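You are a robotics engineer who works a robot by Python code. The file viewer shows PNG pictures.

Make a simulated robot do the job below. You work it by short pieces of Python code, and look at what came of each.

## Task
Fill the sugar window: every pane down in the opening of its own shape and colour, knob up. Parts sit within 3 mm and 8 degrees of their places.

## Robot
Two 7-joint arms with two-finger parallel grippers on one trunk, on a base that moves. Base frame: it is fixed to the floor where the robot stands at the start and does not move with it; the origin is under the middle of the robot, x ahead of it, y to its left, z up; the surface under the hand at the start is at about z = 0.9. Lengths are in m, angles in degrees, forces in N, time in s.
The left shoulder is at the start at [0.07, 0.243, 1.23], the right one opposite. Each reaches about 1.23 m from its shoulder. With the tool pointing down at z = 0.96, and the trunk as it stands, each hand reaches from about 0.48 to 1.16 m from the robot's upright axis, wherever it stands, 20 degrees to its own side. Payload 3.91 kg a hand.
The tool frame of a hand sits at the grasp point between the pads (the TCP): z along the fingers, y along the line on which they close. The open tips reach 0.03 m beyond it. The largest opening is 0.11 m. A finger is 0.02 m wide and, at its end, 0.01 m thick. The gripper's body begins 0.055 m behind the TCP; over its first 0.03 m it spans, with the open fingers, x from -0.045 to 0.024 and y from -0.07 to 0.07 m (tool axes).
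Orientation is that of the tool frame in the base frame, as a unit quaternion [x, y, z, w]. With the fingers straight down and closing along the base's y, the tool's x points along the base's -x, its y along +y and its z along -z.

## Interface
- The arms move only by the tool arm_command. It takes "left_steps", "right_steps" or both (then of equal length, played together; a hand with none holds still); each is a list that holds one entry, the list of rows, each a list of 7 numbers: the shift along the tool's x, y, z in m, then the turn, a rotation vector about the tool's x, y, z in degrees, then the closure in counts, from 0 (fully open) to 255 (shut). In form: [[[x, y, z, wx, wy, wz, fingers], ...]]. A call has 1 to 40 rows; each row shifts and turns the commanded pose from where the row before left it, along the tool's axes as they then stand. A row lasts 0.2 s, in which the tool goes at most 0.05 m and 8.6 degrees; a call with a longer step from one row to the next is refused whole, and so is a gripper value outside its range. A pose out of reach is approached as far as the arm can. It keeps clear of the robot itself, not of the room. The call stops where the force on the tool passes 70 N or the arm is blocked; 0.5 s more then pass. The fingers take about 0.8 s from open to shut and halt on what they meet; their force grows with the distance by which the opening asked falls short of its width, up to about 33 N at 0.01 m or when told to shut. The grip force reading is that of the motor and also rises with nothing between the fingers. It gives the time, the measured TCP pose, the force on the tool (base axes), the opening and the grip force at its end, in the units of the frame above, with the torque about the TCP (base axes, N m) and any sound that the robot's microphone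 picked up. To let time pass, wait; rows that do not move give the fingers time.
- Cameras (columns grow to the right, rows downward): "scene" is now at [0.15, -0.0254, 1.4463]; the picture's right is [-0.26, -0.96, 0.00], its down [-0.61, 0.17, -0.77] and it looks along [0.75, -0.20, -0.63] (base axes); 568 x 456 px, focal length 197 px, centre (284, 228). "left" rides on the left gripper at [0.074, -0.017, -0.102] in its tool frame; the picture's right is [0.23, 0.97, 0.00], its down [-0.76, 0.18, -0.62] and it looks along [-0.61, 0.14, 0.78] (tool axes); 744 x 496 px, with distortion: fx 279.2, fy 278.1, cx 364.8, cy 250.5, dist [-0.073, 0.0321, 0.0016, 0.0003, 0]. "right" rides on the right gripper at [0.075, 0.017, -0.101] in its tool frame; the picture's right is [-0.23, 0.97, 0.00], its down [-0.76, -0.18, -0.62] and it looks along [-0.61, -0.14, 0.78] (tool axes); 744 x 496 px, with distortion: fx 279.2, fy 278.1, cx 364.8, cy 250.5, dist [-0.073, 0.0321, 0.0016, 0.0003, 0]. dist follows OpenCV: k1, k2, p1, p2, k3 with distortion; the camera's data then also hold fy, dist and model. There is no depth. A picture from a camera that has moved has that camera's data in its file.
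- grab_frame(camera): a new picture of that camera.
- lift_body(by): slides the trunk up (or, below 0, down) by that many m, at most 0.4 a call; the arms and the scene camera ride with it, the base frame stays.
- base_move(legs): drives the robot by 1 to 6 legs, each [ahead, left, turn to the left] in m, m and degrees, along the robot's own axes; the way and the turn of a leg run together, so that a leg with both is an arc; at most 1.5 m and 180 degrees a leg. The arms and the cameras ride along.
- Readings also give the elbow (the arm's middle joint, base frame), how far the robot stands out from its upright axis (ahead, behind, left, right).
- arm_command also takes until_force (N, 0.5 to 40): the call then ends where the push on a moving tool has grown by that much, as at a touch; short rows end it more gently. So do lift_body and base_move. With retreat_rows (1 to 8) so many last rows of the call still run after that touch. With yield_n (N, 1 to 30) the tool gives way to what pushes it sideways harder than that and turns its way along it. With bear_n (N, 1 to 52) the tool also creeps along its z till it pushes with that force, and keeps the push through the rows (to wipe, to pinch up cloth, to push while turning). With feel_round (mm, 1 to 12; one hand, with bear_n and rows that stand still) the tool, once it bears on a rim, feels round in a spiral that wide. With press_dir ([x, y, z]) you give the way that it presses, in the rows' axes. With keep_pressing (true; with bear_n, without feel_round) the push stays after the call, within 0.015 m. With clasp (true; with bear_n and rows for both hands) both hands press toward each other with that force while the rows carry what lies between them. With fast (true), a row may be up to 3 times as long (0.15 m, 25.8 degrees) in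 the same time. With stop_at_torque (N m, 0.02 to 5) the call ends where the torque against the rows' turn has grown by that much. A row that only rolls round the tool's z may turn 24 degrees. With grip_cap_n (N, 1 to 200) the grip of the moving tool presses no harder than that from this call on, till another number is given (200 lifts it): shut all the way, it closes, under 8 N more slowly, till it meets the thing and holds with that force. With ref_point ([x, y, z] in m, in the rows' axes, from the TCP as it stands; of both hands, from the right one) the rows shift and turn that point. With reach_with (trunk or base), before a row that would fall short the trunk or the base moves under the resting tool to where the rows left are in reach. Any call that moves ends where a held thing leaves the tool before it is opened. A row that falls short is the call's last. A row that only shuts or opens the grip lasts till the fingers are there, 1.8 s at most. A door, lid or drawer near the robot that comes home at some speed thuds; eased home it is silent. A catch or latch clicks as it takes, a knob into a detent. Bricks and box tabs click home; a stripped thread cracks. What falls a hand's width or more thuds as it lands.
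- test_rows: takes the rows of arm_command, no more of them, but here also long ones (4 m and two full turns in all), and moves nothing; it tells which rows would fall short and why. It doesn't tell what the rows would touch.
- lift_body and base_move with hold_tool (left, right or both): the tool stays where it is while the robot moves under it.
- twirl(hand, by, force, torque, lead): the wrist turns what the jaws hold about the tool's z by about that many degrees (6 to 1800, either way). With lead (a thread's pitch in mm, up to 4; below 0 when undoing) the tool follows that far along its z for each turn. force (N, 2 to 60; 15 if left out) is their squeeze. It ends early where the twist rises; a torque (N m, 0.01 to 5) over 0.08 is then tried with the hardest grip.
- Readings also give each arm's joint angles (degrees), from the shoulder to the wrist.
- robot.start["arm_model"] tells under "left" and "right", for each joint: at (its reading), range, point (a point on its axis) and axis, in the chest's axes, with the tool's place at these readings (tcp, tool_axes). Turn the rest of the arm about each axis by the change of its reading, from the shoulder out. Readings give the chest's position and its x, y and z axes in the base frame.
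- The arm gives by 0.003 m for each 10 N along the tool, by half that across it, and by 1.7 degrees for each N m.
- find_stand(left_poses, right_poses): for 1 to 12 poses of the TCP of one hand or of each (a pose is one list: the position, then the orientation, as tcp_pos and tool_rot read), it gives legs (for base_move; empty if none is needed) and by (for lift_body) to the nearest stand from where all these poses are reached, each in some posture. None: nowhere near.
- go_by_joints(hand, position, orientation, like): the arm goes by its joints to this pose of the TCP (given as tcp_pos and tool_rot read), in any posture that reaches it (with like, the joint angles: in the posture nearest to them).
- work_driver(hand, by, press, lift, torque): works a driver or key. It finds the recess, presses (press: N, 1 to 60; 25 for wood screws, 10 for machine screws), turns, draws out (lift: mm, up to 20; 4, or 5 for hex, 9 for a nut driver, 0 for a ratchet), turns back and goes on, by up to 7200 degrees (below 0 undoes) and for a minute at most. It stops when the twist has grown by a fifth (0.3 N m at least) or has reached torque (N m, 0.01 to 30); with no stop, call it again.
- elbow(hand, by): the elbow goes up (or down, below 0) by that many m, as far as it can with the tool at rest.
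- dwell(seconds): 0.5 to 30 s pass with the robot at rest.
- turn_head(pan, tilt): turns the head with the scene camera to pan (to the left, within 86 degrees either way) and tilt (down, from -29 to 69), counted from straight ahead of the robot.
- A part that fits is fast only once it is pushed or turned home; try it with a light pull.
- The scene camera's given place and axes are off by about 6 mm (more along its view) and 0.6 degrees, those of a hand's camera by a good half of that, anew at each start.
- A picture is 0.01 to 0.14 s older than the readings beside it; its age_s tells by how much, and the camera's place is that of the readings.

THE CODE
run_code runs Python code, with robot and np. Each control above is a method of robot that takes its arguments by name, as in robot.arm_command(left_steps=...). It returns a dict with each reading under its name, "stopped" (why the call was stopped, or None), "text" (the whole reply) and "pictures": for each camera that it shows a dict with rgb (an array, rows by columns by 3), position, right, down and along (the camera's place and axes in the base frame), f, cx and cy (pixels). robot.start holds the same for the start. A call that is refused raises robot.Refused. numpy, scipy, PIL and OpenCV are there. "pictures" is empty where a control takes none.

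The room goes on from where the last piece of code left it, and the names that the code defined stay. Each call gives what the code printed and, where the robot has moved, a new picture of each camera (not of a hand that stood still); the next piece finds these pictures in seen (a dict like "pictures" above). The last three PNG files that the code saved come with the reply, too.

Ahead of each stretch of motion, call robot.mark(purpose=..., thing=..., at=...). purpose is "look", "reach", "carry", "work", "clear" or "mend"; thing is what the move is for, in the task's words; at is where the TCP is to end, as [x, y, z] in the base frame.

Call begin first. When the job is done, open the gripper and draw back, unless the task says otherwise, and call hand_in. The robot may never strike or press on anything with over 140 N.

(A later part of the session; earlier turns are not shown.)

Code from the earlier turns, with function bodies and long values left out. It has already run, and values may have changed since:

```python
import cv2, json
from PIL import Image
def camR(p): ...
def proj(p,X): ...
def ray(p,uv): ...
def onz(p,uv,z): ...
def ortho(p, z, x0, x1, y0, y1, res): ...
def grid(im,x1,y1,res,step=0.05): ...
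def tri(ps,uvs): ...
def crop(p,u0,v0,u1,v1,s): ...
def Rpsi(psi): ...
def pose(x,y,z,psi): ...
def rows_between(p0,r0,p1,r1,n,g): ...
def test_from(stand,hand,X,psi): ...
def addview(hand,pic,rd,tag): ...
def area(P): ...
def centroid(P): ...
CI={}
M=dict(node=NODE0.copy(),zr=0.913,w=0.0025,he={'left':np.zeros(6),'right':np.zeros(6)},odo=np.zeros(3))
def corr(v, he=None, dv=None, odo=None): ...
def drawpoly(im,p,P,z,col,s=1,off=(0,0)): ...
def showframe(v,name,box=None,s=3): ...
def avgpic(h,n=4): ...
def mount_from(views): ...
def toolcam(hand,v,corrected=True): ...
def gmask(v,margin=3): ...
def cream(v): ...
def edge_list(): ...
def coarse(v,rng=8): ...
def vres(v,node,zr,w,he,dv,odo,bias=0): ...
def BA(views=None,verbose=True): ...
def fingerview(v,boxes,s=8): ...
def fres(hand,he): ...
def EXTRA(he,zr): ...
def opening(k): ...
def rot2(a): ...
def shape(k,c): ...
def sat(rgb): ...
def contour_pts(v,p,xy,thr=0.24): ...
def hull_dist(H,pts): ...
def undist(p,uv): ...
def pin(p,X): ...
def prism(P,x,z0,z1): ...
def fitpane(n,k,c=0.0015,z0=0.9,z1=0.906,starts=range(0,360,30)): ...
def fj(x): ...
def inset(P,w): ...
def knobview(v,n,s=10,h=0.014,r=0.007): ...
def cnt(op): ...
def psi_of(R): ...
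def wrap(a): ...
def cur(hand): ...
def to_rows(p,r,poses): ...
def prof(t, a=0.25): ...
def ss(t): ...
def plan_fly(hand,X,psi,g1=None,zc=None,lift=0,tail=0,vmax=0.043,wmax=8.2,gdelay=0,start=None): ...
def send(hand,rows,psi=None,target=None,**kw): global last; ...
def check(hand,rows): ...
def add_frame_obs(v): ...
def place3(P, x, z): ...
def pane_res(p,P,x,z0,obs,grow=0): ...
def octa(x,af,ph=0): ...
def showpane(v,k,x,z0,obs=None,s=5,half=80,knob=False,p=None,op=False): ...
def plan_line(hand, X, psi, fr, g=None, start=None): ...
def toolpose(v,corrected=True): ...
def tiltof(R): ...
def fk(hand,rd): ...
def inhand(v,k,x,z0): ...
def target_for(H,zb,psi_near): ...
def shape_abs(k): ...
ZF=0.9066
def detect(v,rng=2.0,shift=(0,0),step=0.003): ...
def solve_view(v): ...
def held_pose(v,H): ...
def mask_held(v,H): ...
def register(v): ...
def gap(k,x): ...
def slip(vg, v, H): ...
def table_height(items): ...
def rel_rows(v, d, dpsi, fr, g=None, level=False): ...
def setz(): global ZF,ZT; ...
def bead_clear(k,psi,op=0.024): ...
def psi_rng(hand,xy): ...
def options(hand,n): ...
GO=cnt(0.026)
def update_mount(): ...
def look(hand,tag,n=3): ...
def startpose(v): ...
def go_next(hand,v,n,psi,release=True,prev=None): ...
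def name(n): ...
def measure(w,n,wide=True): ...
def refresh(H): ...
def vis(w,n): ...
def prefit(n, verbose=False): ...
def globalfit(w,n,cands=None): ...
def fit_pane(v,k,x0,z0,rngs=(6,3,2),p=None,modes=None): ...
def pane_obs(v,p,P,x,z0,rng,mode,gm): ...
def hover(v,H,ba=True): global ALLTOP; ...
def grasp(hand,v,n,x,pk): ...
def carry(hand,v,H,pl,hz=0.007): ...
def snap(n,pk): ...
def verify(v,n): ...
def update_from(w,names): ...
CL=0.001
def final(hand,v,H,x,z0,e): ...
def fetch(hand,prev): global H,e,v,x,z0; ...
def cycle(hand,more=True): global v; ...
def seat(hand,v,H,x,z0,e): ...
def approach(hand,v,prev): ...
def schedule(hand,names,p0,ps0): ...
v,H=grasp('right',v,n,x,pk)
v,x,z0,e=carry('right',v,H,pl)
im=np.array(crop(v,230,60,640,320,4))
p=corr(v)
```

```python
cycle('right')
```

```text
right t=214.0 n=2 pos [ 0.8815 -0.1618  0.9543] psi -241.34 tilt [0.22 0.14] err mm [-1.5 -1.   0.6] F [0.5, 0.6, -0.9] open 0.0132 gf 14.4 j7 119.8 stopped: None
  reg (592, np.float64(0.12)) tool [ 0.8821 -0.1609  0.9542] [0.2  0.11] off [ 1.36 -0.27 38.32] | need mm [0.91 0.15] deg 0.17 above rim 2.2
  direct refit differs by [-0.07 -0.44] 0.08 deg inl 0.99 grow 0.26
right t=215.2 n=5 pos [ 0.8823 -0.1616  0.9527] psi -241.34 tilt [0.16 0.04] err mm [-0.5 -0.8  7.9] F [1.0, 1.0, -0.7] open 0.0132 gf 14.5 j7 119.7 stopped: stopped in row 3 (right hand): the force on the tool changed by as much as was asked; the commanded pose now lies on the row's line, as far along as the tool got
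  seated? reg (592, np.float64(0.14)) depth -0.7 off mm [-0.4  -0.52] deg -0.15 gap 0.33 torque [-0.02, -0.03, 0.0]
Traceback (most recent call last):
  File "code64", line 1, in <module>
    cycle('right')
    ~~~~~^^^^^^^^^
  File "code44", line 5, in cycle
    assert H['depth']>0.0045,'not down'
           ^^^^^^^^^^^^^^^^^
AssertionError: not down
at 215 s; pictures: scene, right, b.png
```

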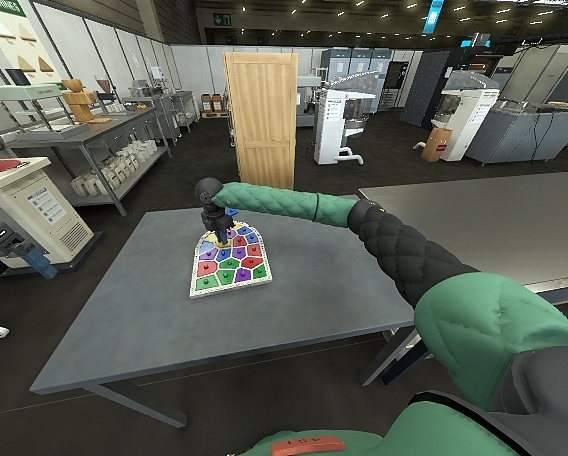

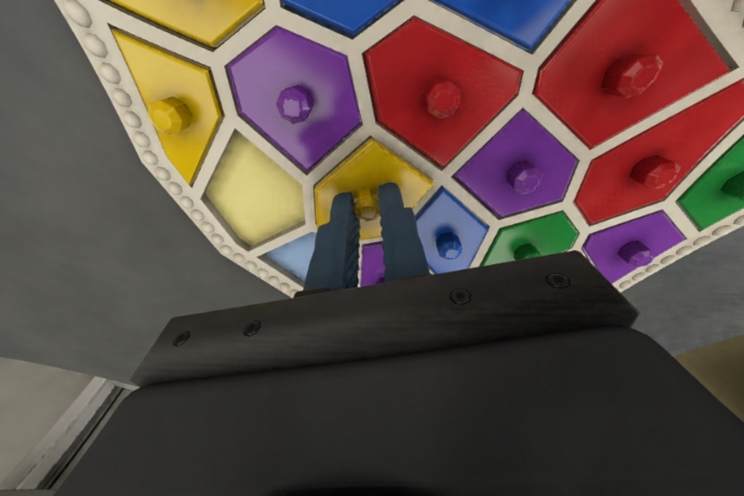

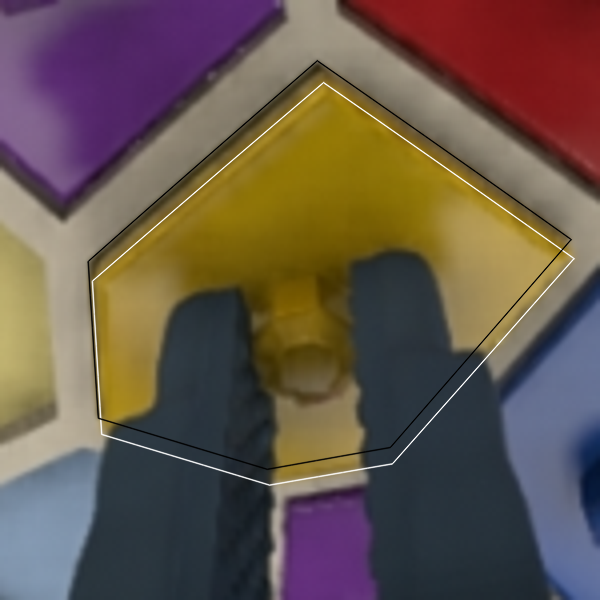

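```python
v['rgb']=avgpic('right',8)['rgb']
x,z0,e=hover(v,H,ba=False)
a=np.array(crop(v,300,125,450,255,9)); a=np.clip((a/255.)**0.75*255,0,255).astype(np.uint8); b=a.copy(); p=corr(v)
drawpoly(b,p,opening('Y1'),M['zr'],(0,0,255),9,(300,125)); drawpoly(b,p,shape('Y1',CL)@rot2(x[2]).T+x[:2],z0,(255,0,0),9,(300,125))
Image.fromarray(a).save('a.png');Image.fromarray(b).save('b.png')
print(proj(p,[[0.883,-0.161,0.913],[0.893,-0.161,0.913],[0.883,-0.151,0.913]]))
```

```text
reg (592, np.float64(0.14)) tool [ 0.8826 -0.1613  0.9526] [0.21 0.05] off [ 1.36 -0.27 38.32] | need mm [0.4  0.52] deg 0.15 above rim 0.7
  direct refit differs by [-0.06 -0.53] 0.14 deg inl 0.97 grow 0.25
[[367.1095 196.2386]
 [350.1334 192.0856]
 [362.6003 210.8008]]
at 215 s; pictures: a.png, b.png
```

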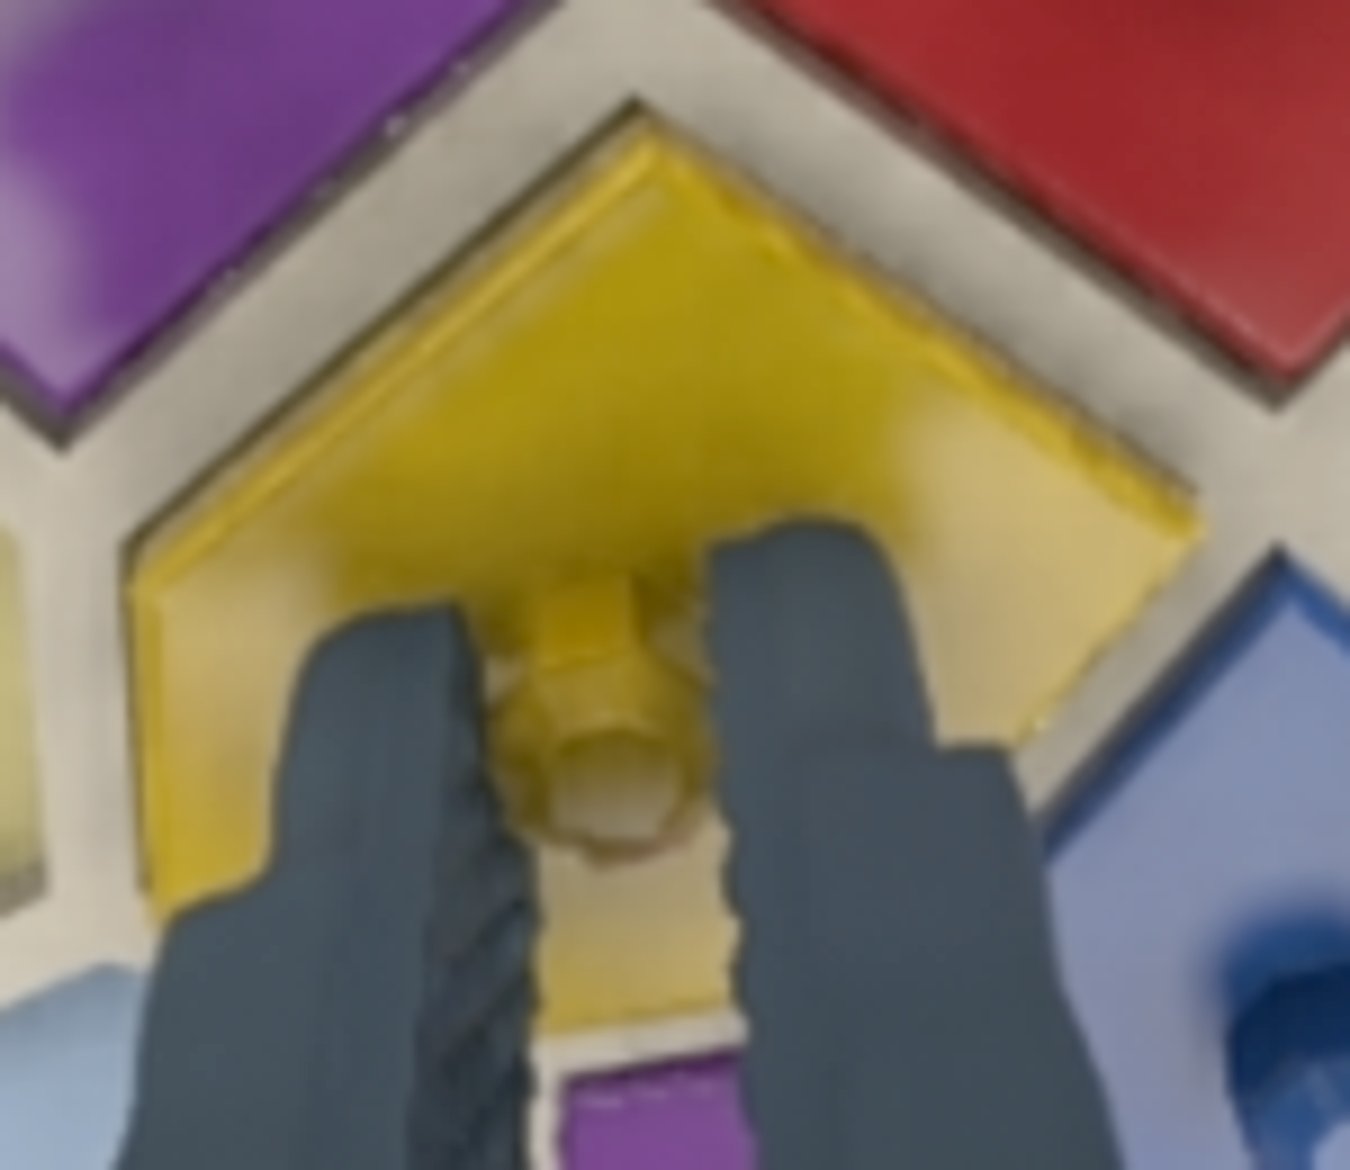

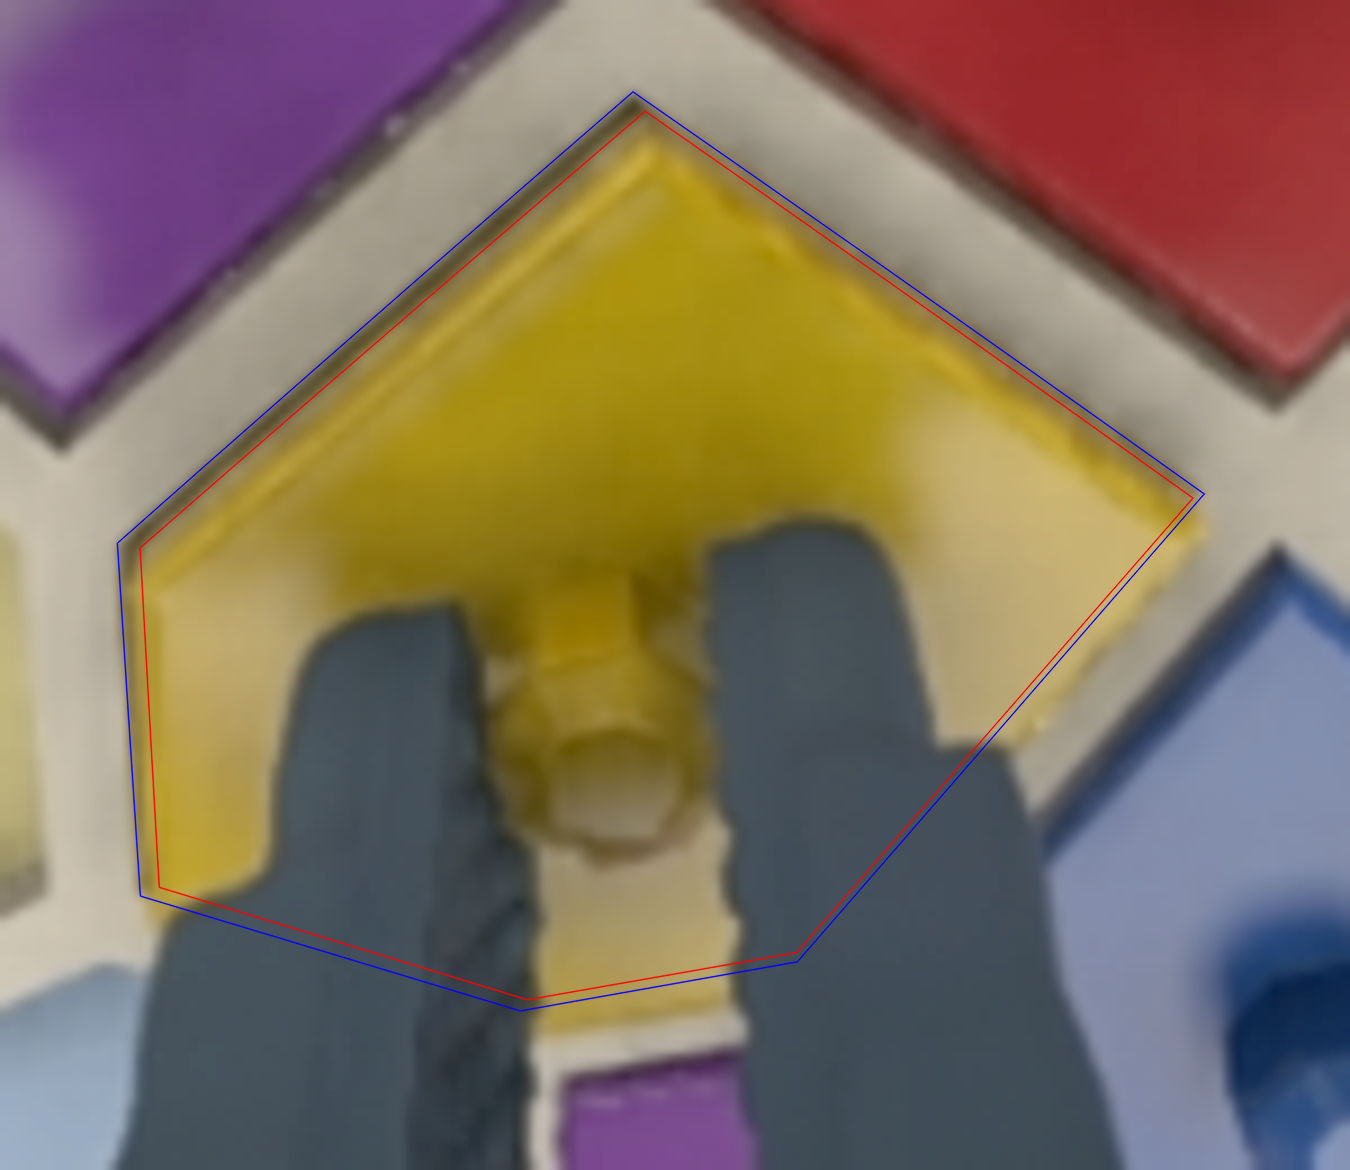

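```python
robot.mark(purpose="mend",thing="yellow pane",at=[0.8831,-0.1605,0.9455])
v=final('right',v,H,x,z0,e+[0.00015,0.00025,0])
Image.fromarray(H['img3']).save('b.png')
assert H['depth']>0.0045,'not down'
fetch('right',H['n']);
```

```text
right t=216.8 n=5 pos [ 0.8831 -0.1612  0.9463] psi -241.34 tilt [0.22 0.14] err mm [-0.  -0.7  1.5] F [-0.3, -0.7, -0.5] open 0.0132 gf 14.6 j7 119.5 stopped: stopped in row 5 (right hand): the force on the tool changed by as much as was asked; the commanded pose now lies on the row's line, as far along as the tool got
  seated? reg (566, np.float64(0.13)) depth 5.6 off mm [0.76 0.03] deg -0.17 gap 0.19 torque [0.04, 0.02, -0.02]
right t=217.3 n=1 pos [ 0.883  -0.1609  0.9458] psi -241.34 tilt [0.12 0.2 ] err mm None F [0.2, 0.1, 0.5] open 0.0263 gf 0.1 j7 119.5 stopped: None
right t=220.6 n=14 pos [ 0.9962 -0.5902  0.9643] psi -245.50 tilt [ 0.03 -0.16] err mm [ 1.4 -1.2  1.5] F [-0.5, 0.6, -0.2] open 0.0263 gf 0.0 j7 80.6 stopped: None
  reg (0, None) [0. 0. 0.]
  match {'Y1': 2.504, 'Y2': 0.31, 'Y3': 4.57, 'Y4': 4.314}
   y4 Y2 [  0.9948  -0.5893 171.8929] moved mm [0.  1.2] deg -0.2 {'grow': np.float64(0.73), 'mad': 0.3, 'inl': 1.0, 'n': 92, 'ed': {0: (30, -0.14), 1: (15, 0.36), 2: (8, -0.35), 3: (16, -0.04), 4: (18, 0.11), 5: (5, 0.04)}}
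right t=222.8 n=5 pos [ 0.9945 -0.5885  0.9391] psi -249.06 tilt [-0.25  0.45] err mm [-0.3  0.8 -0.2] F [-0.1, 0.4, -0.9] open 0.013 gf 13.3 j7 84.2 stopped: None
  reg (0, None) in hand mm [ 0.68 -0.08 38.86] ang 0.21 {'grow': np.float64(0.63), 'mad': 0.12, 'inl': 1.0, 'n': 77, 'ed': {0: (30, -0.01), 1: (15, 0.06), 3: (6, -0.13), 4: (21, 0.08), 5: (5, -0.08)}}
right t=228.8 n=28 pos [ 0.9462 -0.1405  0.9594] psi -61.18 tilt [ 0.14 -0.22] err mm [-0.6  0.8 -0.1] F [0.4, 0.4, -0.6] open 0.013 gf 13.7 j7 -63.6 stopped: None
  reg (570, np.float64(0.15)) tool [ 0.9457 -0.1398  0.9605] [ 0.33 -0.16] off [ 0.76 -0.04 38.85] | need mm [ 0.99 -1.84] deg 0.09 above rim 8.0
  direct refit differs by [-0.21  0.78] -0.13 deg inl 0.94 grow -0.03
at 229 s; pictures: scene, right, b.png, a.png
```

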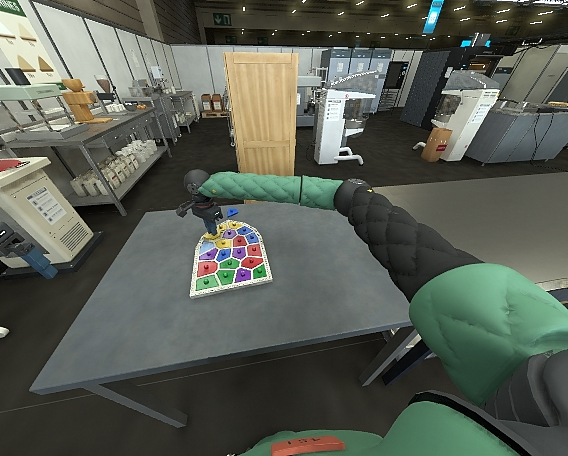

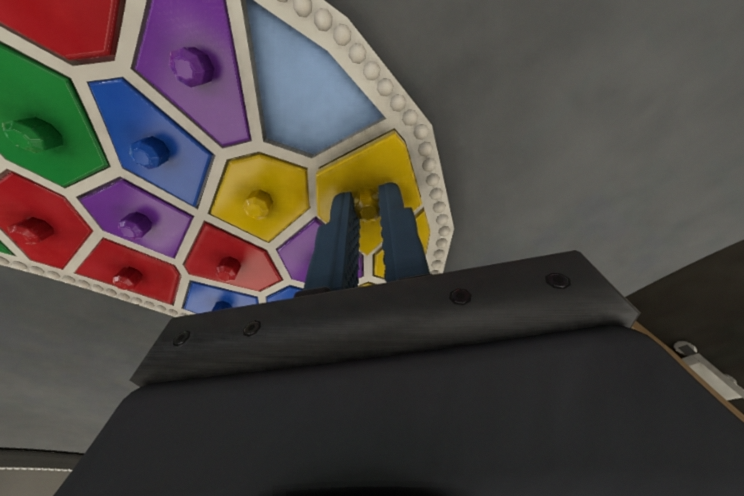

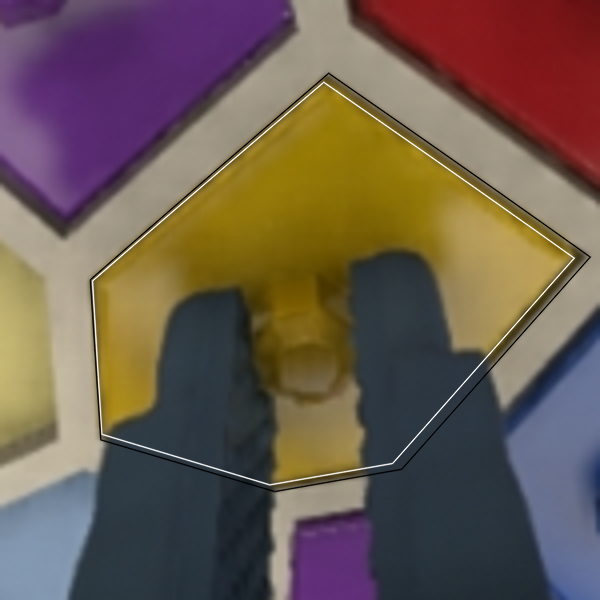

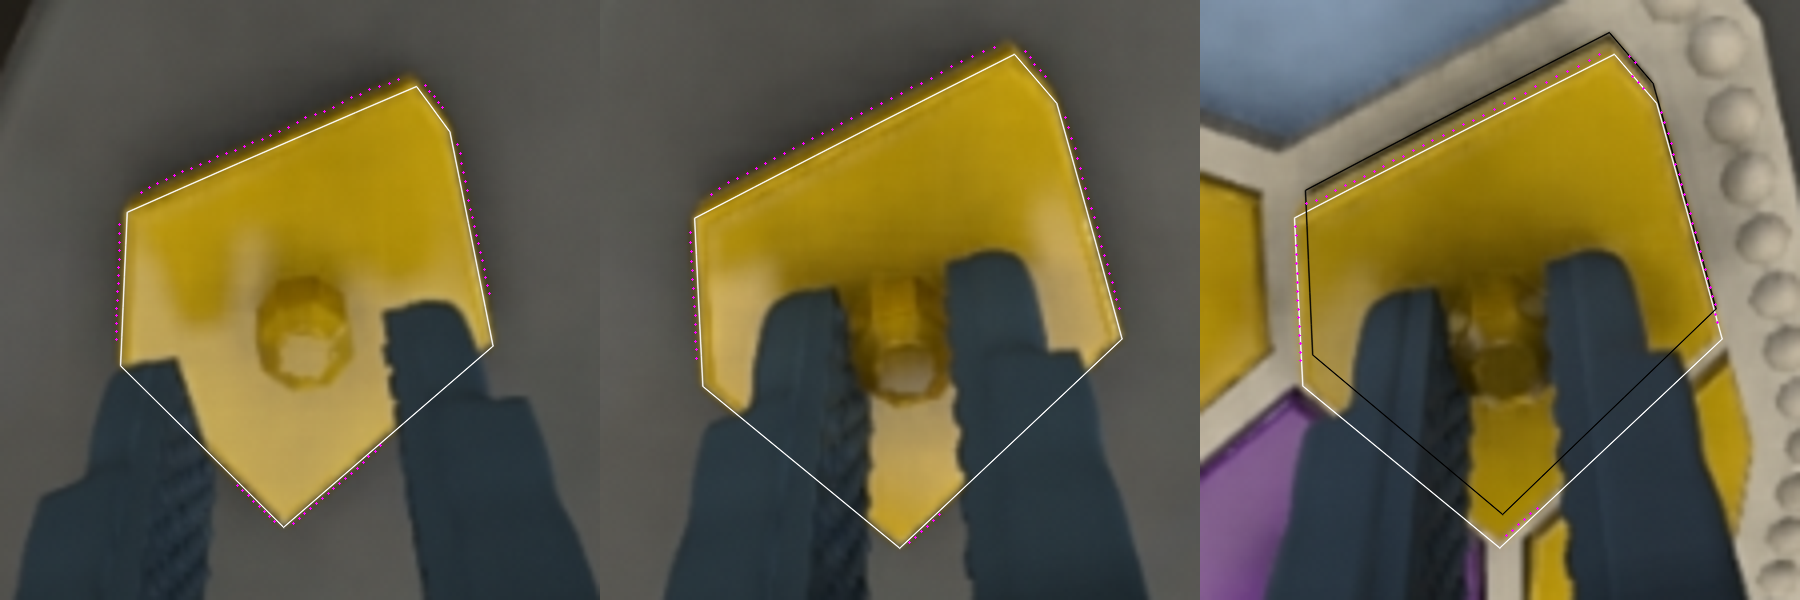

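```python
BIAS=np.array([0.00015,-0.00026,0])
cycle('right')
BIAS=np.zeros(3)
```

```text
right t=229.5 n=2 pos [ 0.9472 -0.1403  0.9547] psi -60.83 tilt [ 0.26 -0.02] err mm [0.5 1.3 0.4] F [0.5, 0.5, -1.0] open 0.013 gf 13.2 j7 -64.3 stopped: None
  reg (545, np.float64(0.14)) tool [ 0.9473 -0.1415  0.9544] [ 0.3  -0.07] off [ 0.76 -0.04 38.85] | need mm [-0.6 -0.1] deg -0.29 above rim 2.0
  direct refit differs by [-0.31  0.62] -0.18 deg inl 0.94 grow 0.12
right t=230.7 n=5 pos [ 0.9483 -0.1417  0.9476] psi -61.18 tilt [ 0.2  -0.12] err mm [1.3 0.2 2.2] F [0.5, -0.3, 1.0] open 0.013 gf 14.1 j7 -64.0 stopped: None
  seated? reg (514, np.float64(0.15)) depth 5.3 off mm [ 0.94 -0.78] deg -0.19 gap -0.23 torque [0.01, -0.06, -0.01]
right t=231.5 n=1 pos [ 0.9473 -0.142   0.9455] psi -61.18 tilt [-0.06 -0.1 ] err mm None F [0.9, -0.4, 1.2] open 0.0264 gf 0.0 j7 -64.0 stopped: None
right t=233.6 n=8 pos [ 1.0931 -0.2645  0.9623] psi -61.18 tilt [ 0.1  -0.06] err mm [ 0.6  0.8 -0.5] F [-0.3, -0.1, 0.4] open 0.0264 gf 0.1 j7 -86.7 stopped: None
  reg (112, np.float64(0.21)) [ 0.1  2.2 -0.1]
  match {'B1': 1.81, 'B3': 0.023, 'B2': 2.158, 'B4': 1.362}
   b4 B3 [ 1.0937 -0.2647 -0.5831] moved mm [ 0.1 -0.2] deg -0.1 {'grow': np.float64(0.13), 'mad': 0.13, 'inl': 1.0, 'n': 85, 'ed': {0: (29, 0.02), 1: (7, -0.15), 2: (10, 0.04), 3: (14, 0.11), 4: (25, -0.09)}}
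right t=235.6 n=5 pos [ 1.0933 -0.267   0.9382] psi -61.34 tilt [-0.67 -0.  ] err mm [-0.4 -2.3 -1.1] F [0.2, 0.2, 0.3] open 0.013 gf 13.5 j7 -87.1 stopped: None
  reg (36, np.float64(0.11)) in hand mm [ 1.44 -0.18 38.2 ] ang -0.11 {'grow': np.float64(0.08), 'mad': 0.14, 'inl': 1.0, 'n': 79, 'ed': {0: (27, 0.06), 2: (5, -0.07), 3: (22, 0.06), 4: (25, -0.06)}}
right t=238.3 n=11 pos [ 0.9016 -0.1001  0.9561] psi -60.83 tilt [-0.37 -0.18] err mm [-1.2  0.1 -2.7] F [0.0, -0.4, -0.2] open 0.013 gf 13.7 j7 -57.5 stopped: None
  reg (581, np.float64(0.18)) tool [ 0.9019 -0.0998  0.9569] [-0.38 -0.2 ] off [ 1.41 -0.15 38.24] | need mm [ 0.73 -0.22] deg 0.02 above rim 5.1
  direct refit differs by [-0.   0.5] -0.09 deg inl 1.0 grow -0.23
at 238 s; pictures: scene, right, b.png, a.png
```

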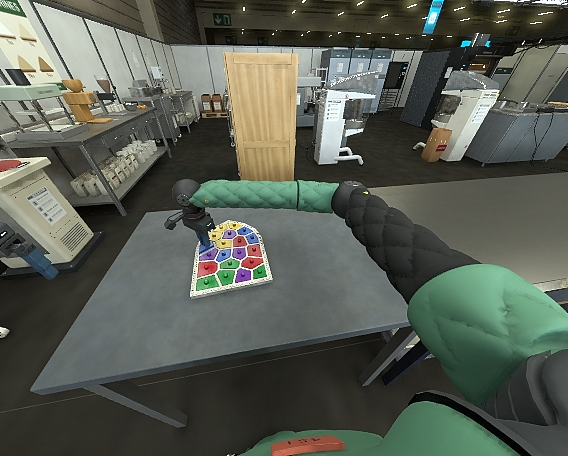

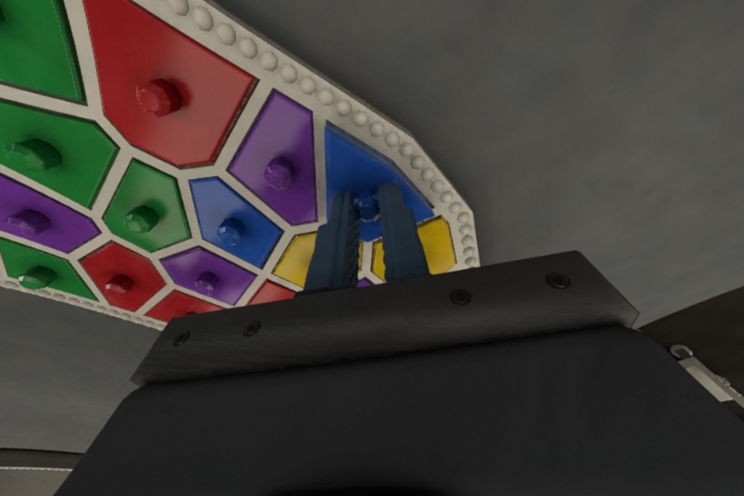

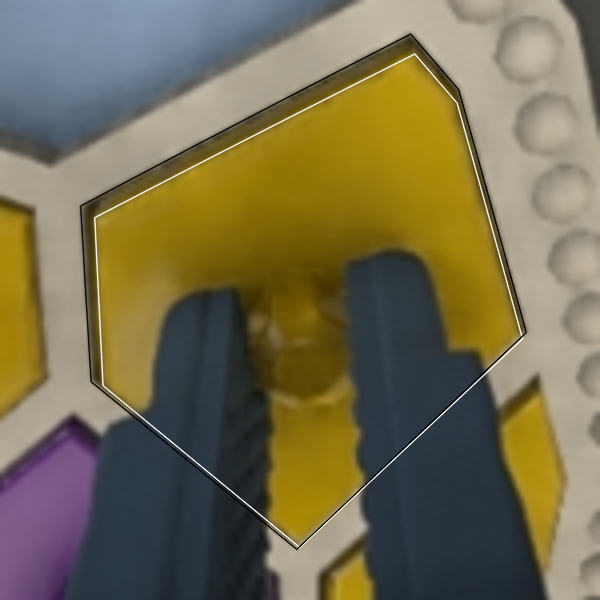

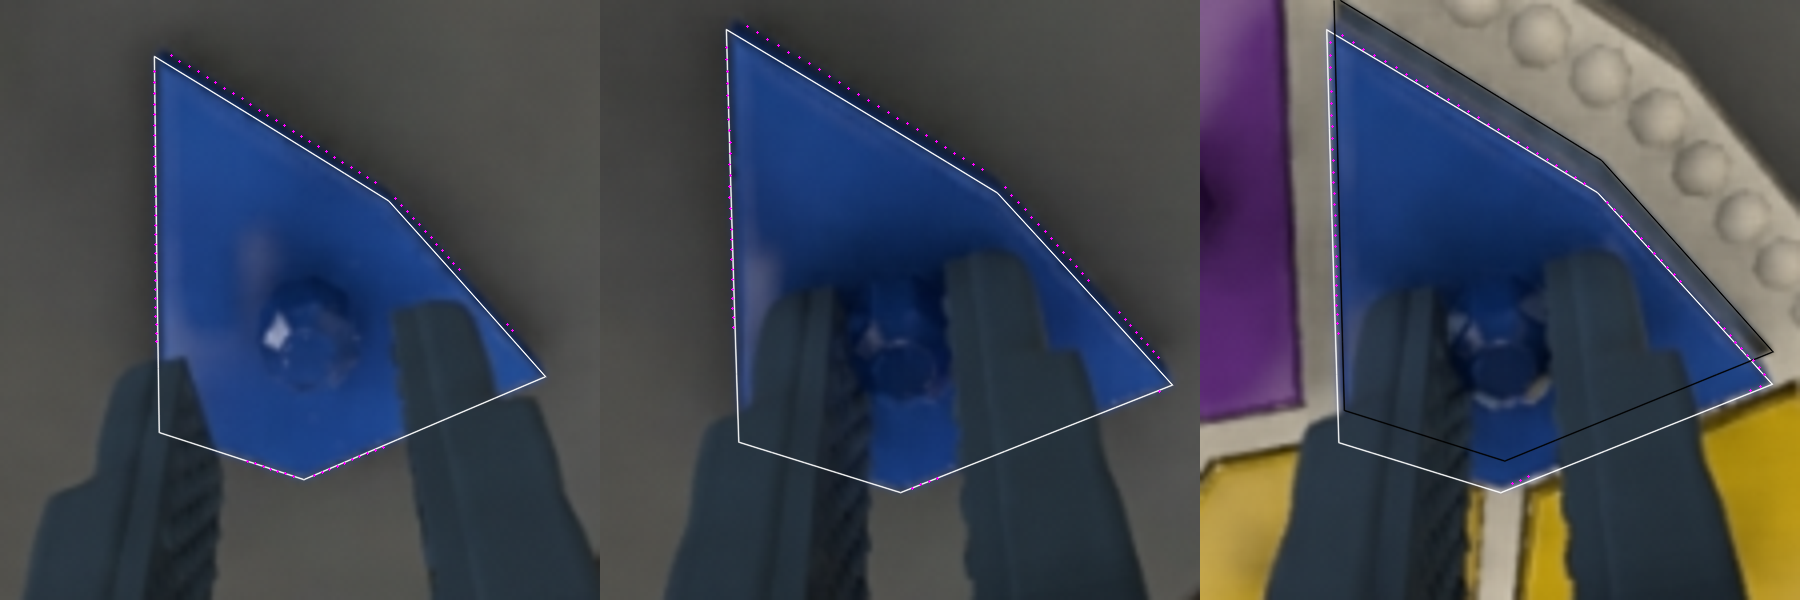

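```python
cycle('right',more=False)
XE=np.array([0.80,-0.13,1.17]); p0,r0,ps0=startpose(v); poses=[]; N=9
for i in range(1,N+1):
    s=float(prof(i/N,0.28)); sl=float(ss((i-1)/(N-1))); p=p0+(XE-p0)*[sl,sl,s]
    poses.append((p,r0,GO if i<3 else max(0,round(GO*(1-(i-2)/6)))))
rows=to_rows(p0,r0,poses); check('right',rows)
robot.mark(purpose="clear",thing="blue pane",at=[float(a) for a in XE])
send('right',[[0,0,0,0,0,0,GO]])
send('right',rows,None,XE)
vf=look('right','final',6); print(register(vf))
Image.fromarray(ortho(corr(vf),M['zr'],0.62,1.07,-0.34,0.02,0.0004)).save('a.png')
```

```text
right t=238.9 n=2 pos [ 0.9022 -0.1     0.9547] psi -60.83 tilt [-0.37 -0.18] err mm [-0.4 -0.   1.1] F [-0.6, -0.7, -0.5] open 0.013 gf 13.1 j7 -57.6 stopped: None
  reg (570, np.float64(0.18)) tool [ 0.9029 -0.0999  0.9546] [-0.36 -0.18] off [ 1.41 -0.15 38.24] | need mm [-0.26 -0.13] deg 0.00 above rim 2.8
  direct refit differs by [-0.14  0.51] -0.04 deg inl 1.0 grow -0.17
right t=240.4 n=5 pos [ 0.9036 -0.0997  0.9469] psi -60.83 tilt [-0.37 -0.18] err mm [0.9 0.3 2.2] F [0.3, -0.9, -0.9] open 0.013 gf 14.0 j7 -57.6 stopped: stopped in row 5 (right hand): the force on the tool changed by as much as was asked; the commanded pose now lies on the row's line, as far along as the tool got
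  seated? reg (527, np.float64(0.16)) depth 5.3 off mm [0.01 1.25] deg 0.01 gap -0.21 torque [-0.01, 0.03, 0.01]
right t=241.5 n=1 pos [ 0.9036 -0.1     0.947 ] psi -60.83 tilt [-0.63 -0.16] err mm None F [-0.3, -0.3, -1.7] open 0.0262 gf 0.1 j7 -57.7 stopped: None
right t=243.8 n=9 pos [ 0.8004 -0.1306  1.1692] psi -60.77 tilt [-0.23 -0.4 ] err mm [ 0.4 -0.6 -0.8] F [-0.5, 0.2, 0.9] open 0.1095 gf 0.0 j7 -48.4 stopped: None
(1163, np.float64(0.15))
at 244 s; pictures: scene, right, b.png, a.png
```

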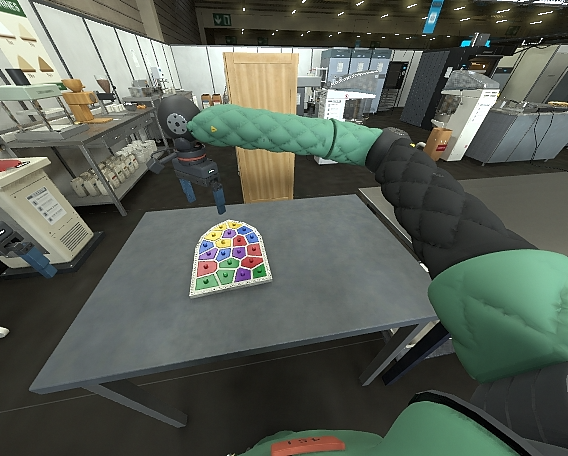

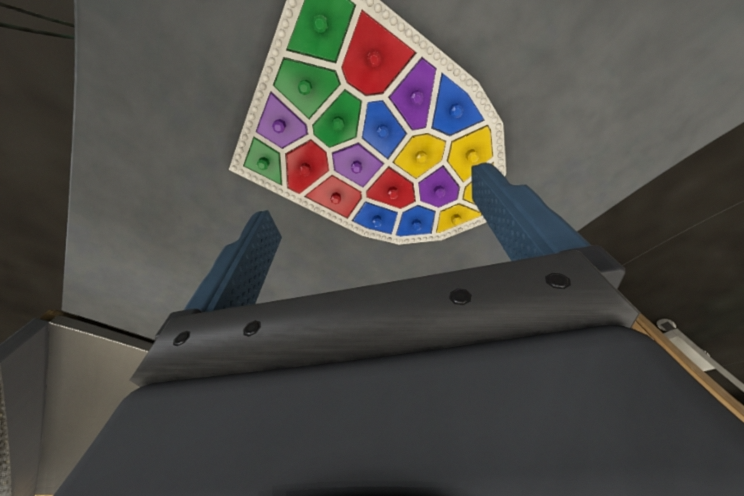

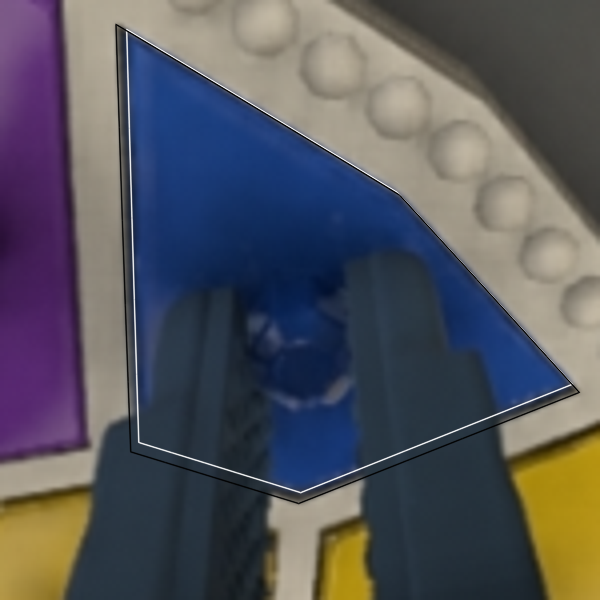

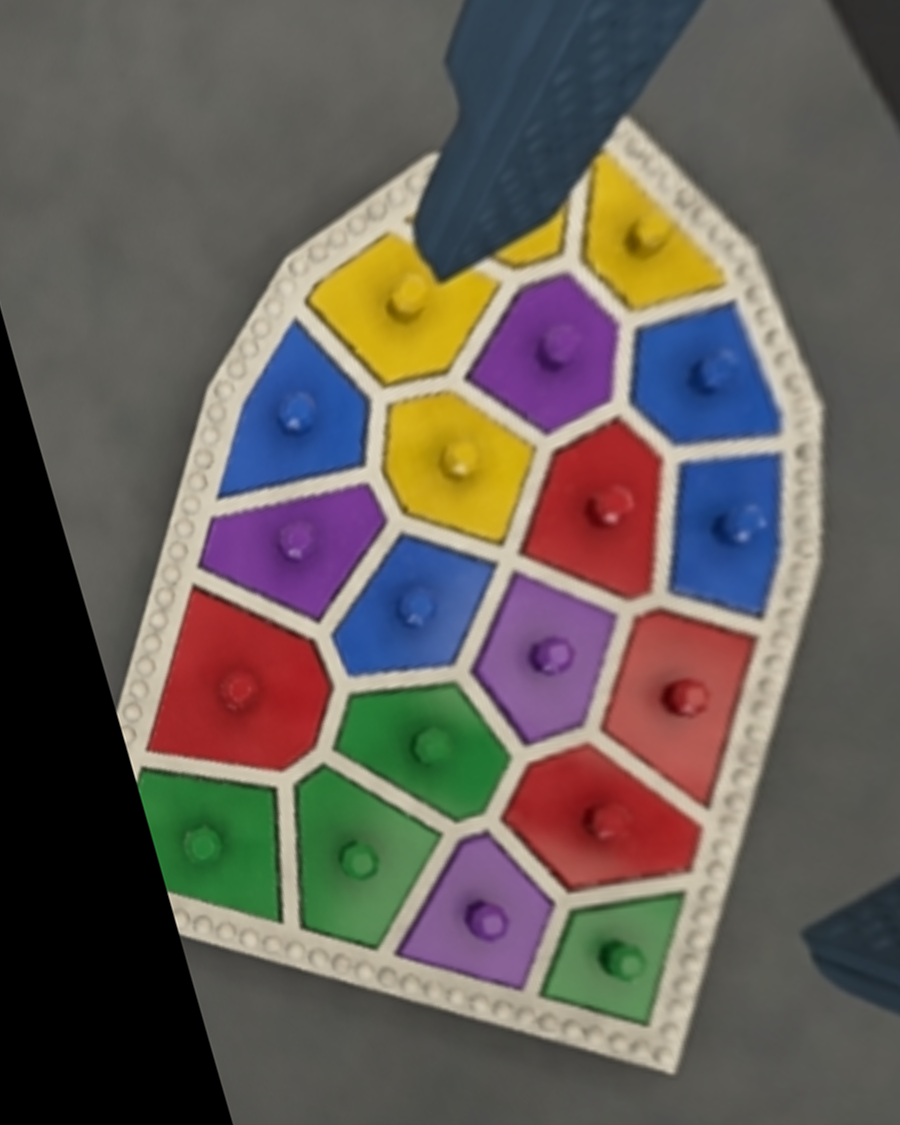

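```python
vl=look('left','final',6); print(register(vl))
ALLTOP=True
for k_ in CI:
    c=centroid(shape_abs(k_)); out=[]
    for w in (vf,vl):
        try:
            xx,inf,ob=fit_pane(w,k_,np.r_[c,0],ZF,rngs=(2,1.5))
            if inf['n']>40 and len(inf['ed'])>=3: out.append((w['hand'],((xx[:2]-c)*1e3).round(1),round(float(xx[2]),1)))
        except Exception as ex: pass
    print(k_,out)
ALLTOP=False
crop(vl,0,30,170,310,4).save('a.png')
sc=avgpic('scene',6); crop(sc,175,205,290,305,9).save('b.png')
```

```text
(597, np.float64(0.13))
G1 [('right', array([-0.1, -0.1]), -0.1), ('left', array([-0.1, -0.5]), 0.2)]
G2 [('right', array([-0.2, -0.4]), 0.2)]
numpy/_core/fromnumeric.py:3860: RuntimeWarning: Mean of empty slice.
  return _methods._mean(a, axis=axis, dtype=dtype,
numpy/_core/_methods.py:144: RuntimeWarning: invalid value encountered in scalar divide
  ret = ret.dtype.type(ret / rcount)
code17:44: RuntimeWarning: Mean of empty slice.
  return x[:3],dict(grow=round(x[3]*1e3,2),mad=round(1.48*float(np.median(np.abs(r))),2),inl=round(float((np.abs(r)<0.7).mean()),2),n=len(r),ed=ed),obs
P1 [('right', array([-0.4, -0.3]), 0.0)]
G3 [('right', array([-0.4, -0.3]), -0.0)]
R1 [('right', array([-0.2,  0.2]), 0.1), ('left', array([-0. , -0.6]), 0.0)]
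G4 [('right', array([-0.1, -0.2]), -0.1), ('left', array([ 0.6, -0.5]), 0.2)]
R2 [('right', array([ 0.1, -0.3]), -0.0)]
P2 [('right', array([ 0.2, -0. ]), -0.0), ('left', array([ 0.5, -0.5]), -0.0)]
B1 [('right', array([-0.2, -0. ]), -0.2), ('left', array([ 0.2, -0.8]), -0.0)]
P3 [('right', array([ 0.1, -0.5]), 0.0)]
R3 [('right', array([-0.2, -0.3]), 0.0)]
B3 [('right', array([0.3, 0.5]), 0.1), ('left', array([ 0.5, -0.4]), -0.0)]
Y1 [('right', array([ 0.3, -0.3]), 0.1), ('left', array([ 0.5, -1. ]), 0.1)]
R4 [('right', array([ 0. , -0.4]), 0.2), ('left', array([ 0.3, -1. ]), 0.3)]
B2 [('right', array([ 0.5, -0.6]), 0.1)]
Y2 [('right', array([ 0.6, -0.2]), -0.1), ('left', array([ 0.7, -0.8]), -0.6)]
P4 [('right', array([ 0.2, -0.4]), -0.2), ('left', array([ 0.3, -1.2]), -0.3)]
B4 [('right', array([ 0.3, -0.6]), -0.1), ('left', array([ 0.4, -1.2]), 0.7)]
Y3 []
Y4 [('right', array([ 0.5, -0.5]), -0.1), ('left', array([ 0.7, -1.2]), -0.3)]
at 244 s; pictures: a.png, b.png
```

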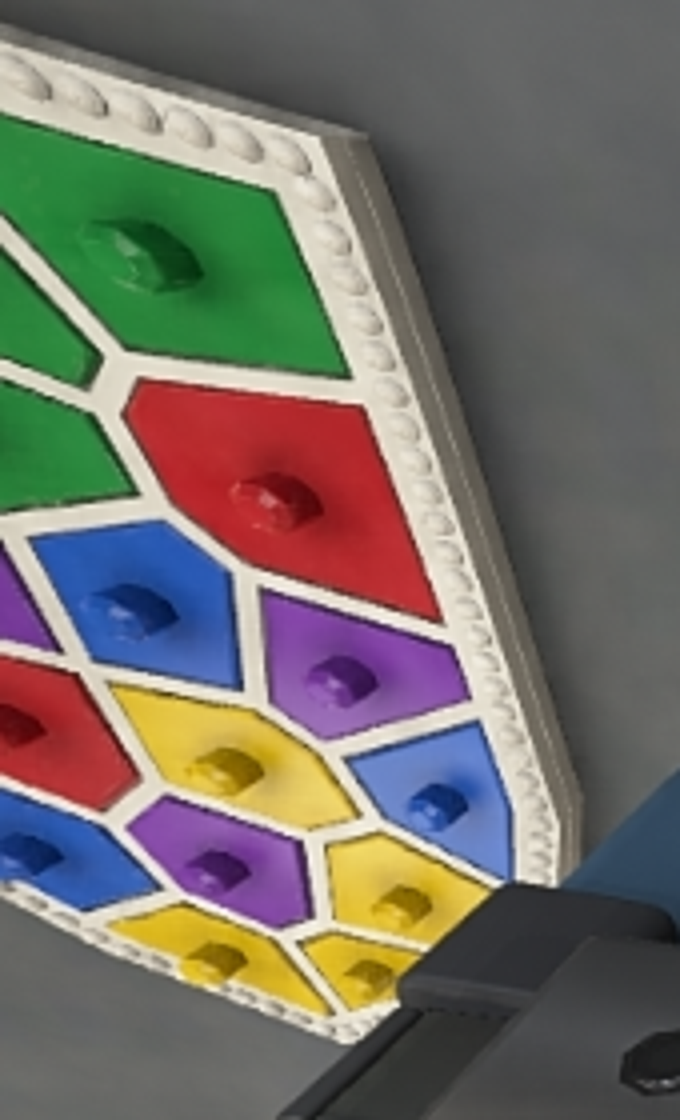

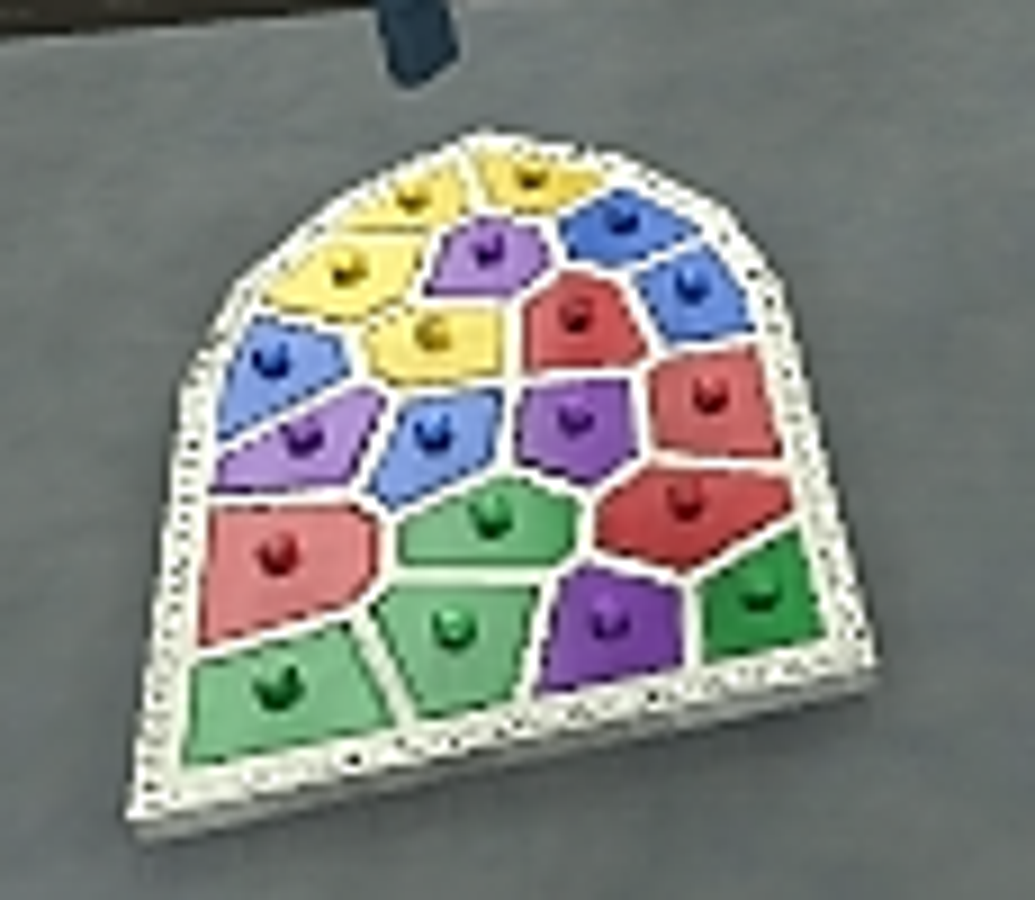

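Request:
hand_in()

```text
Handed in.
```

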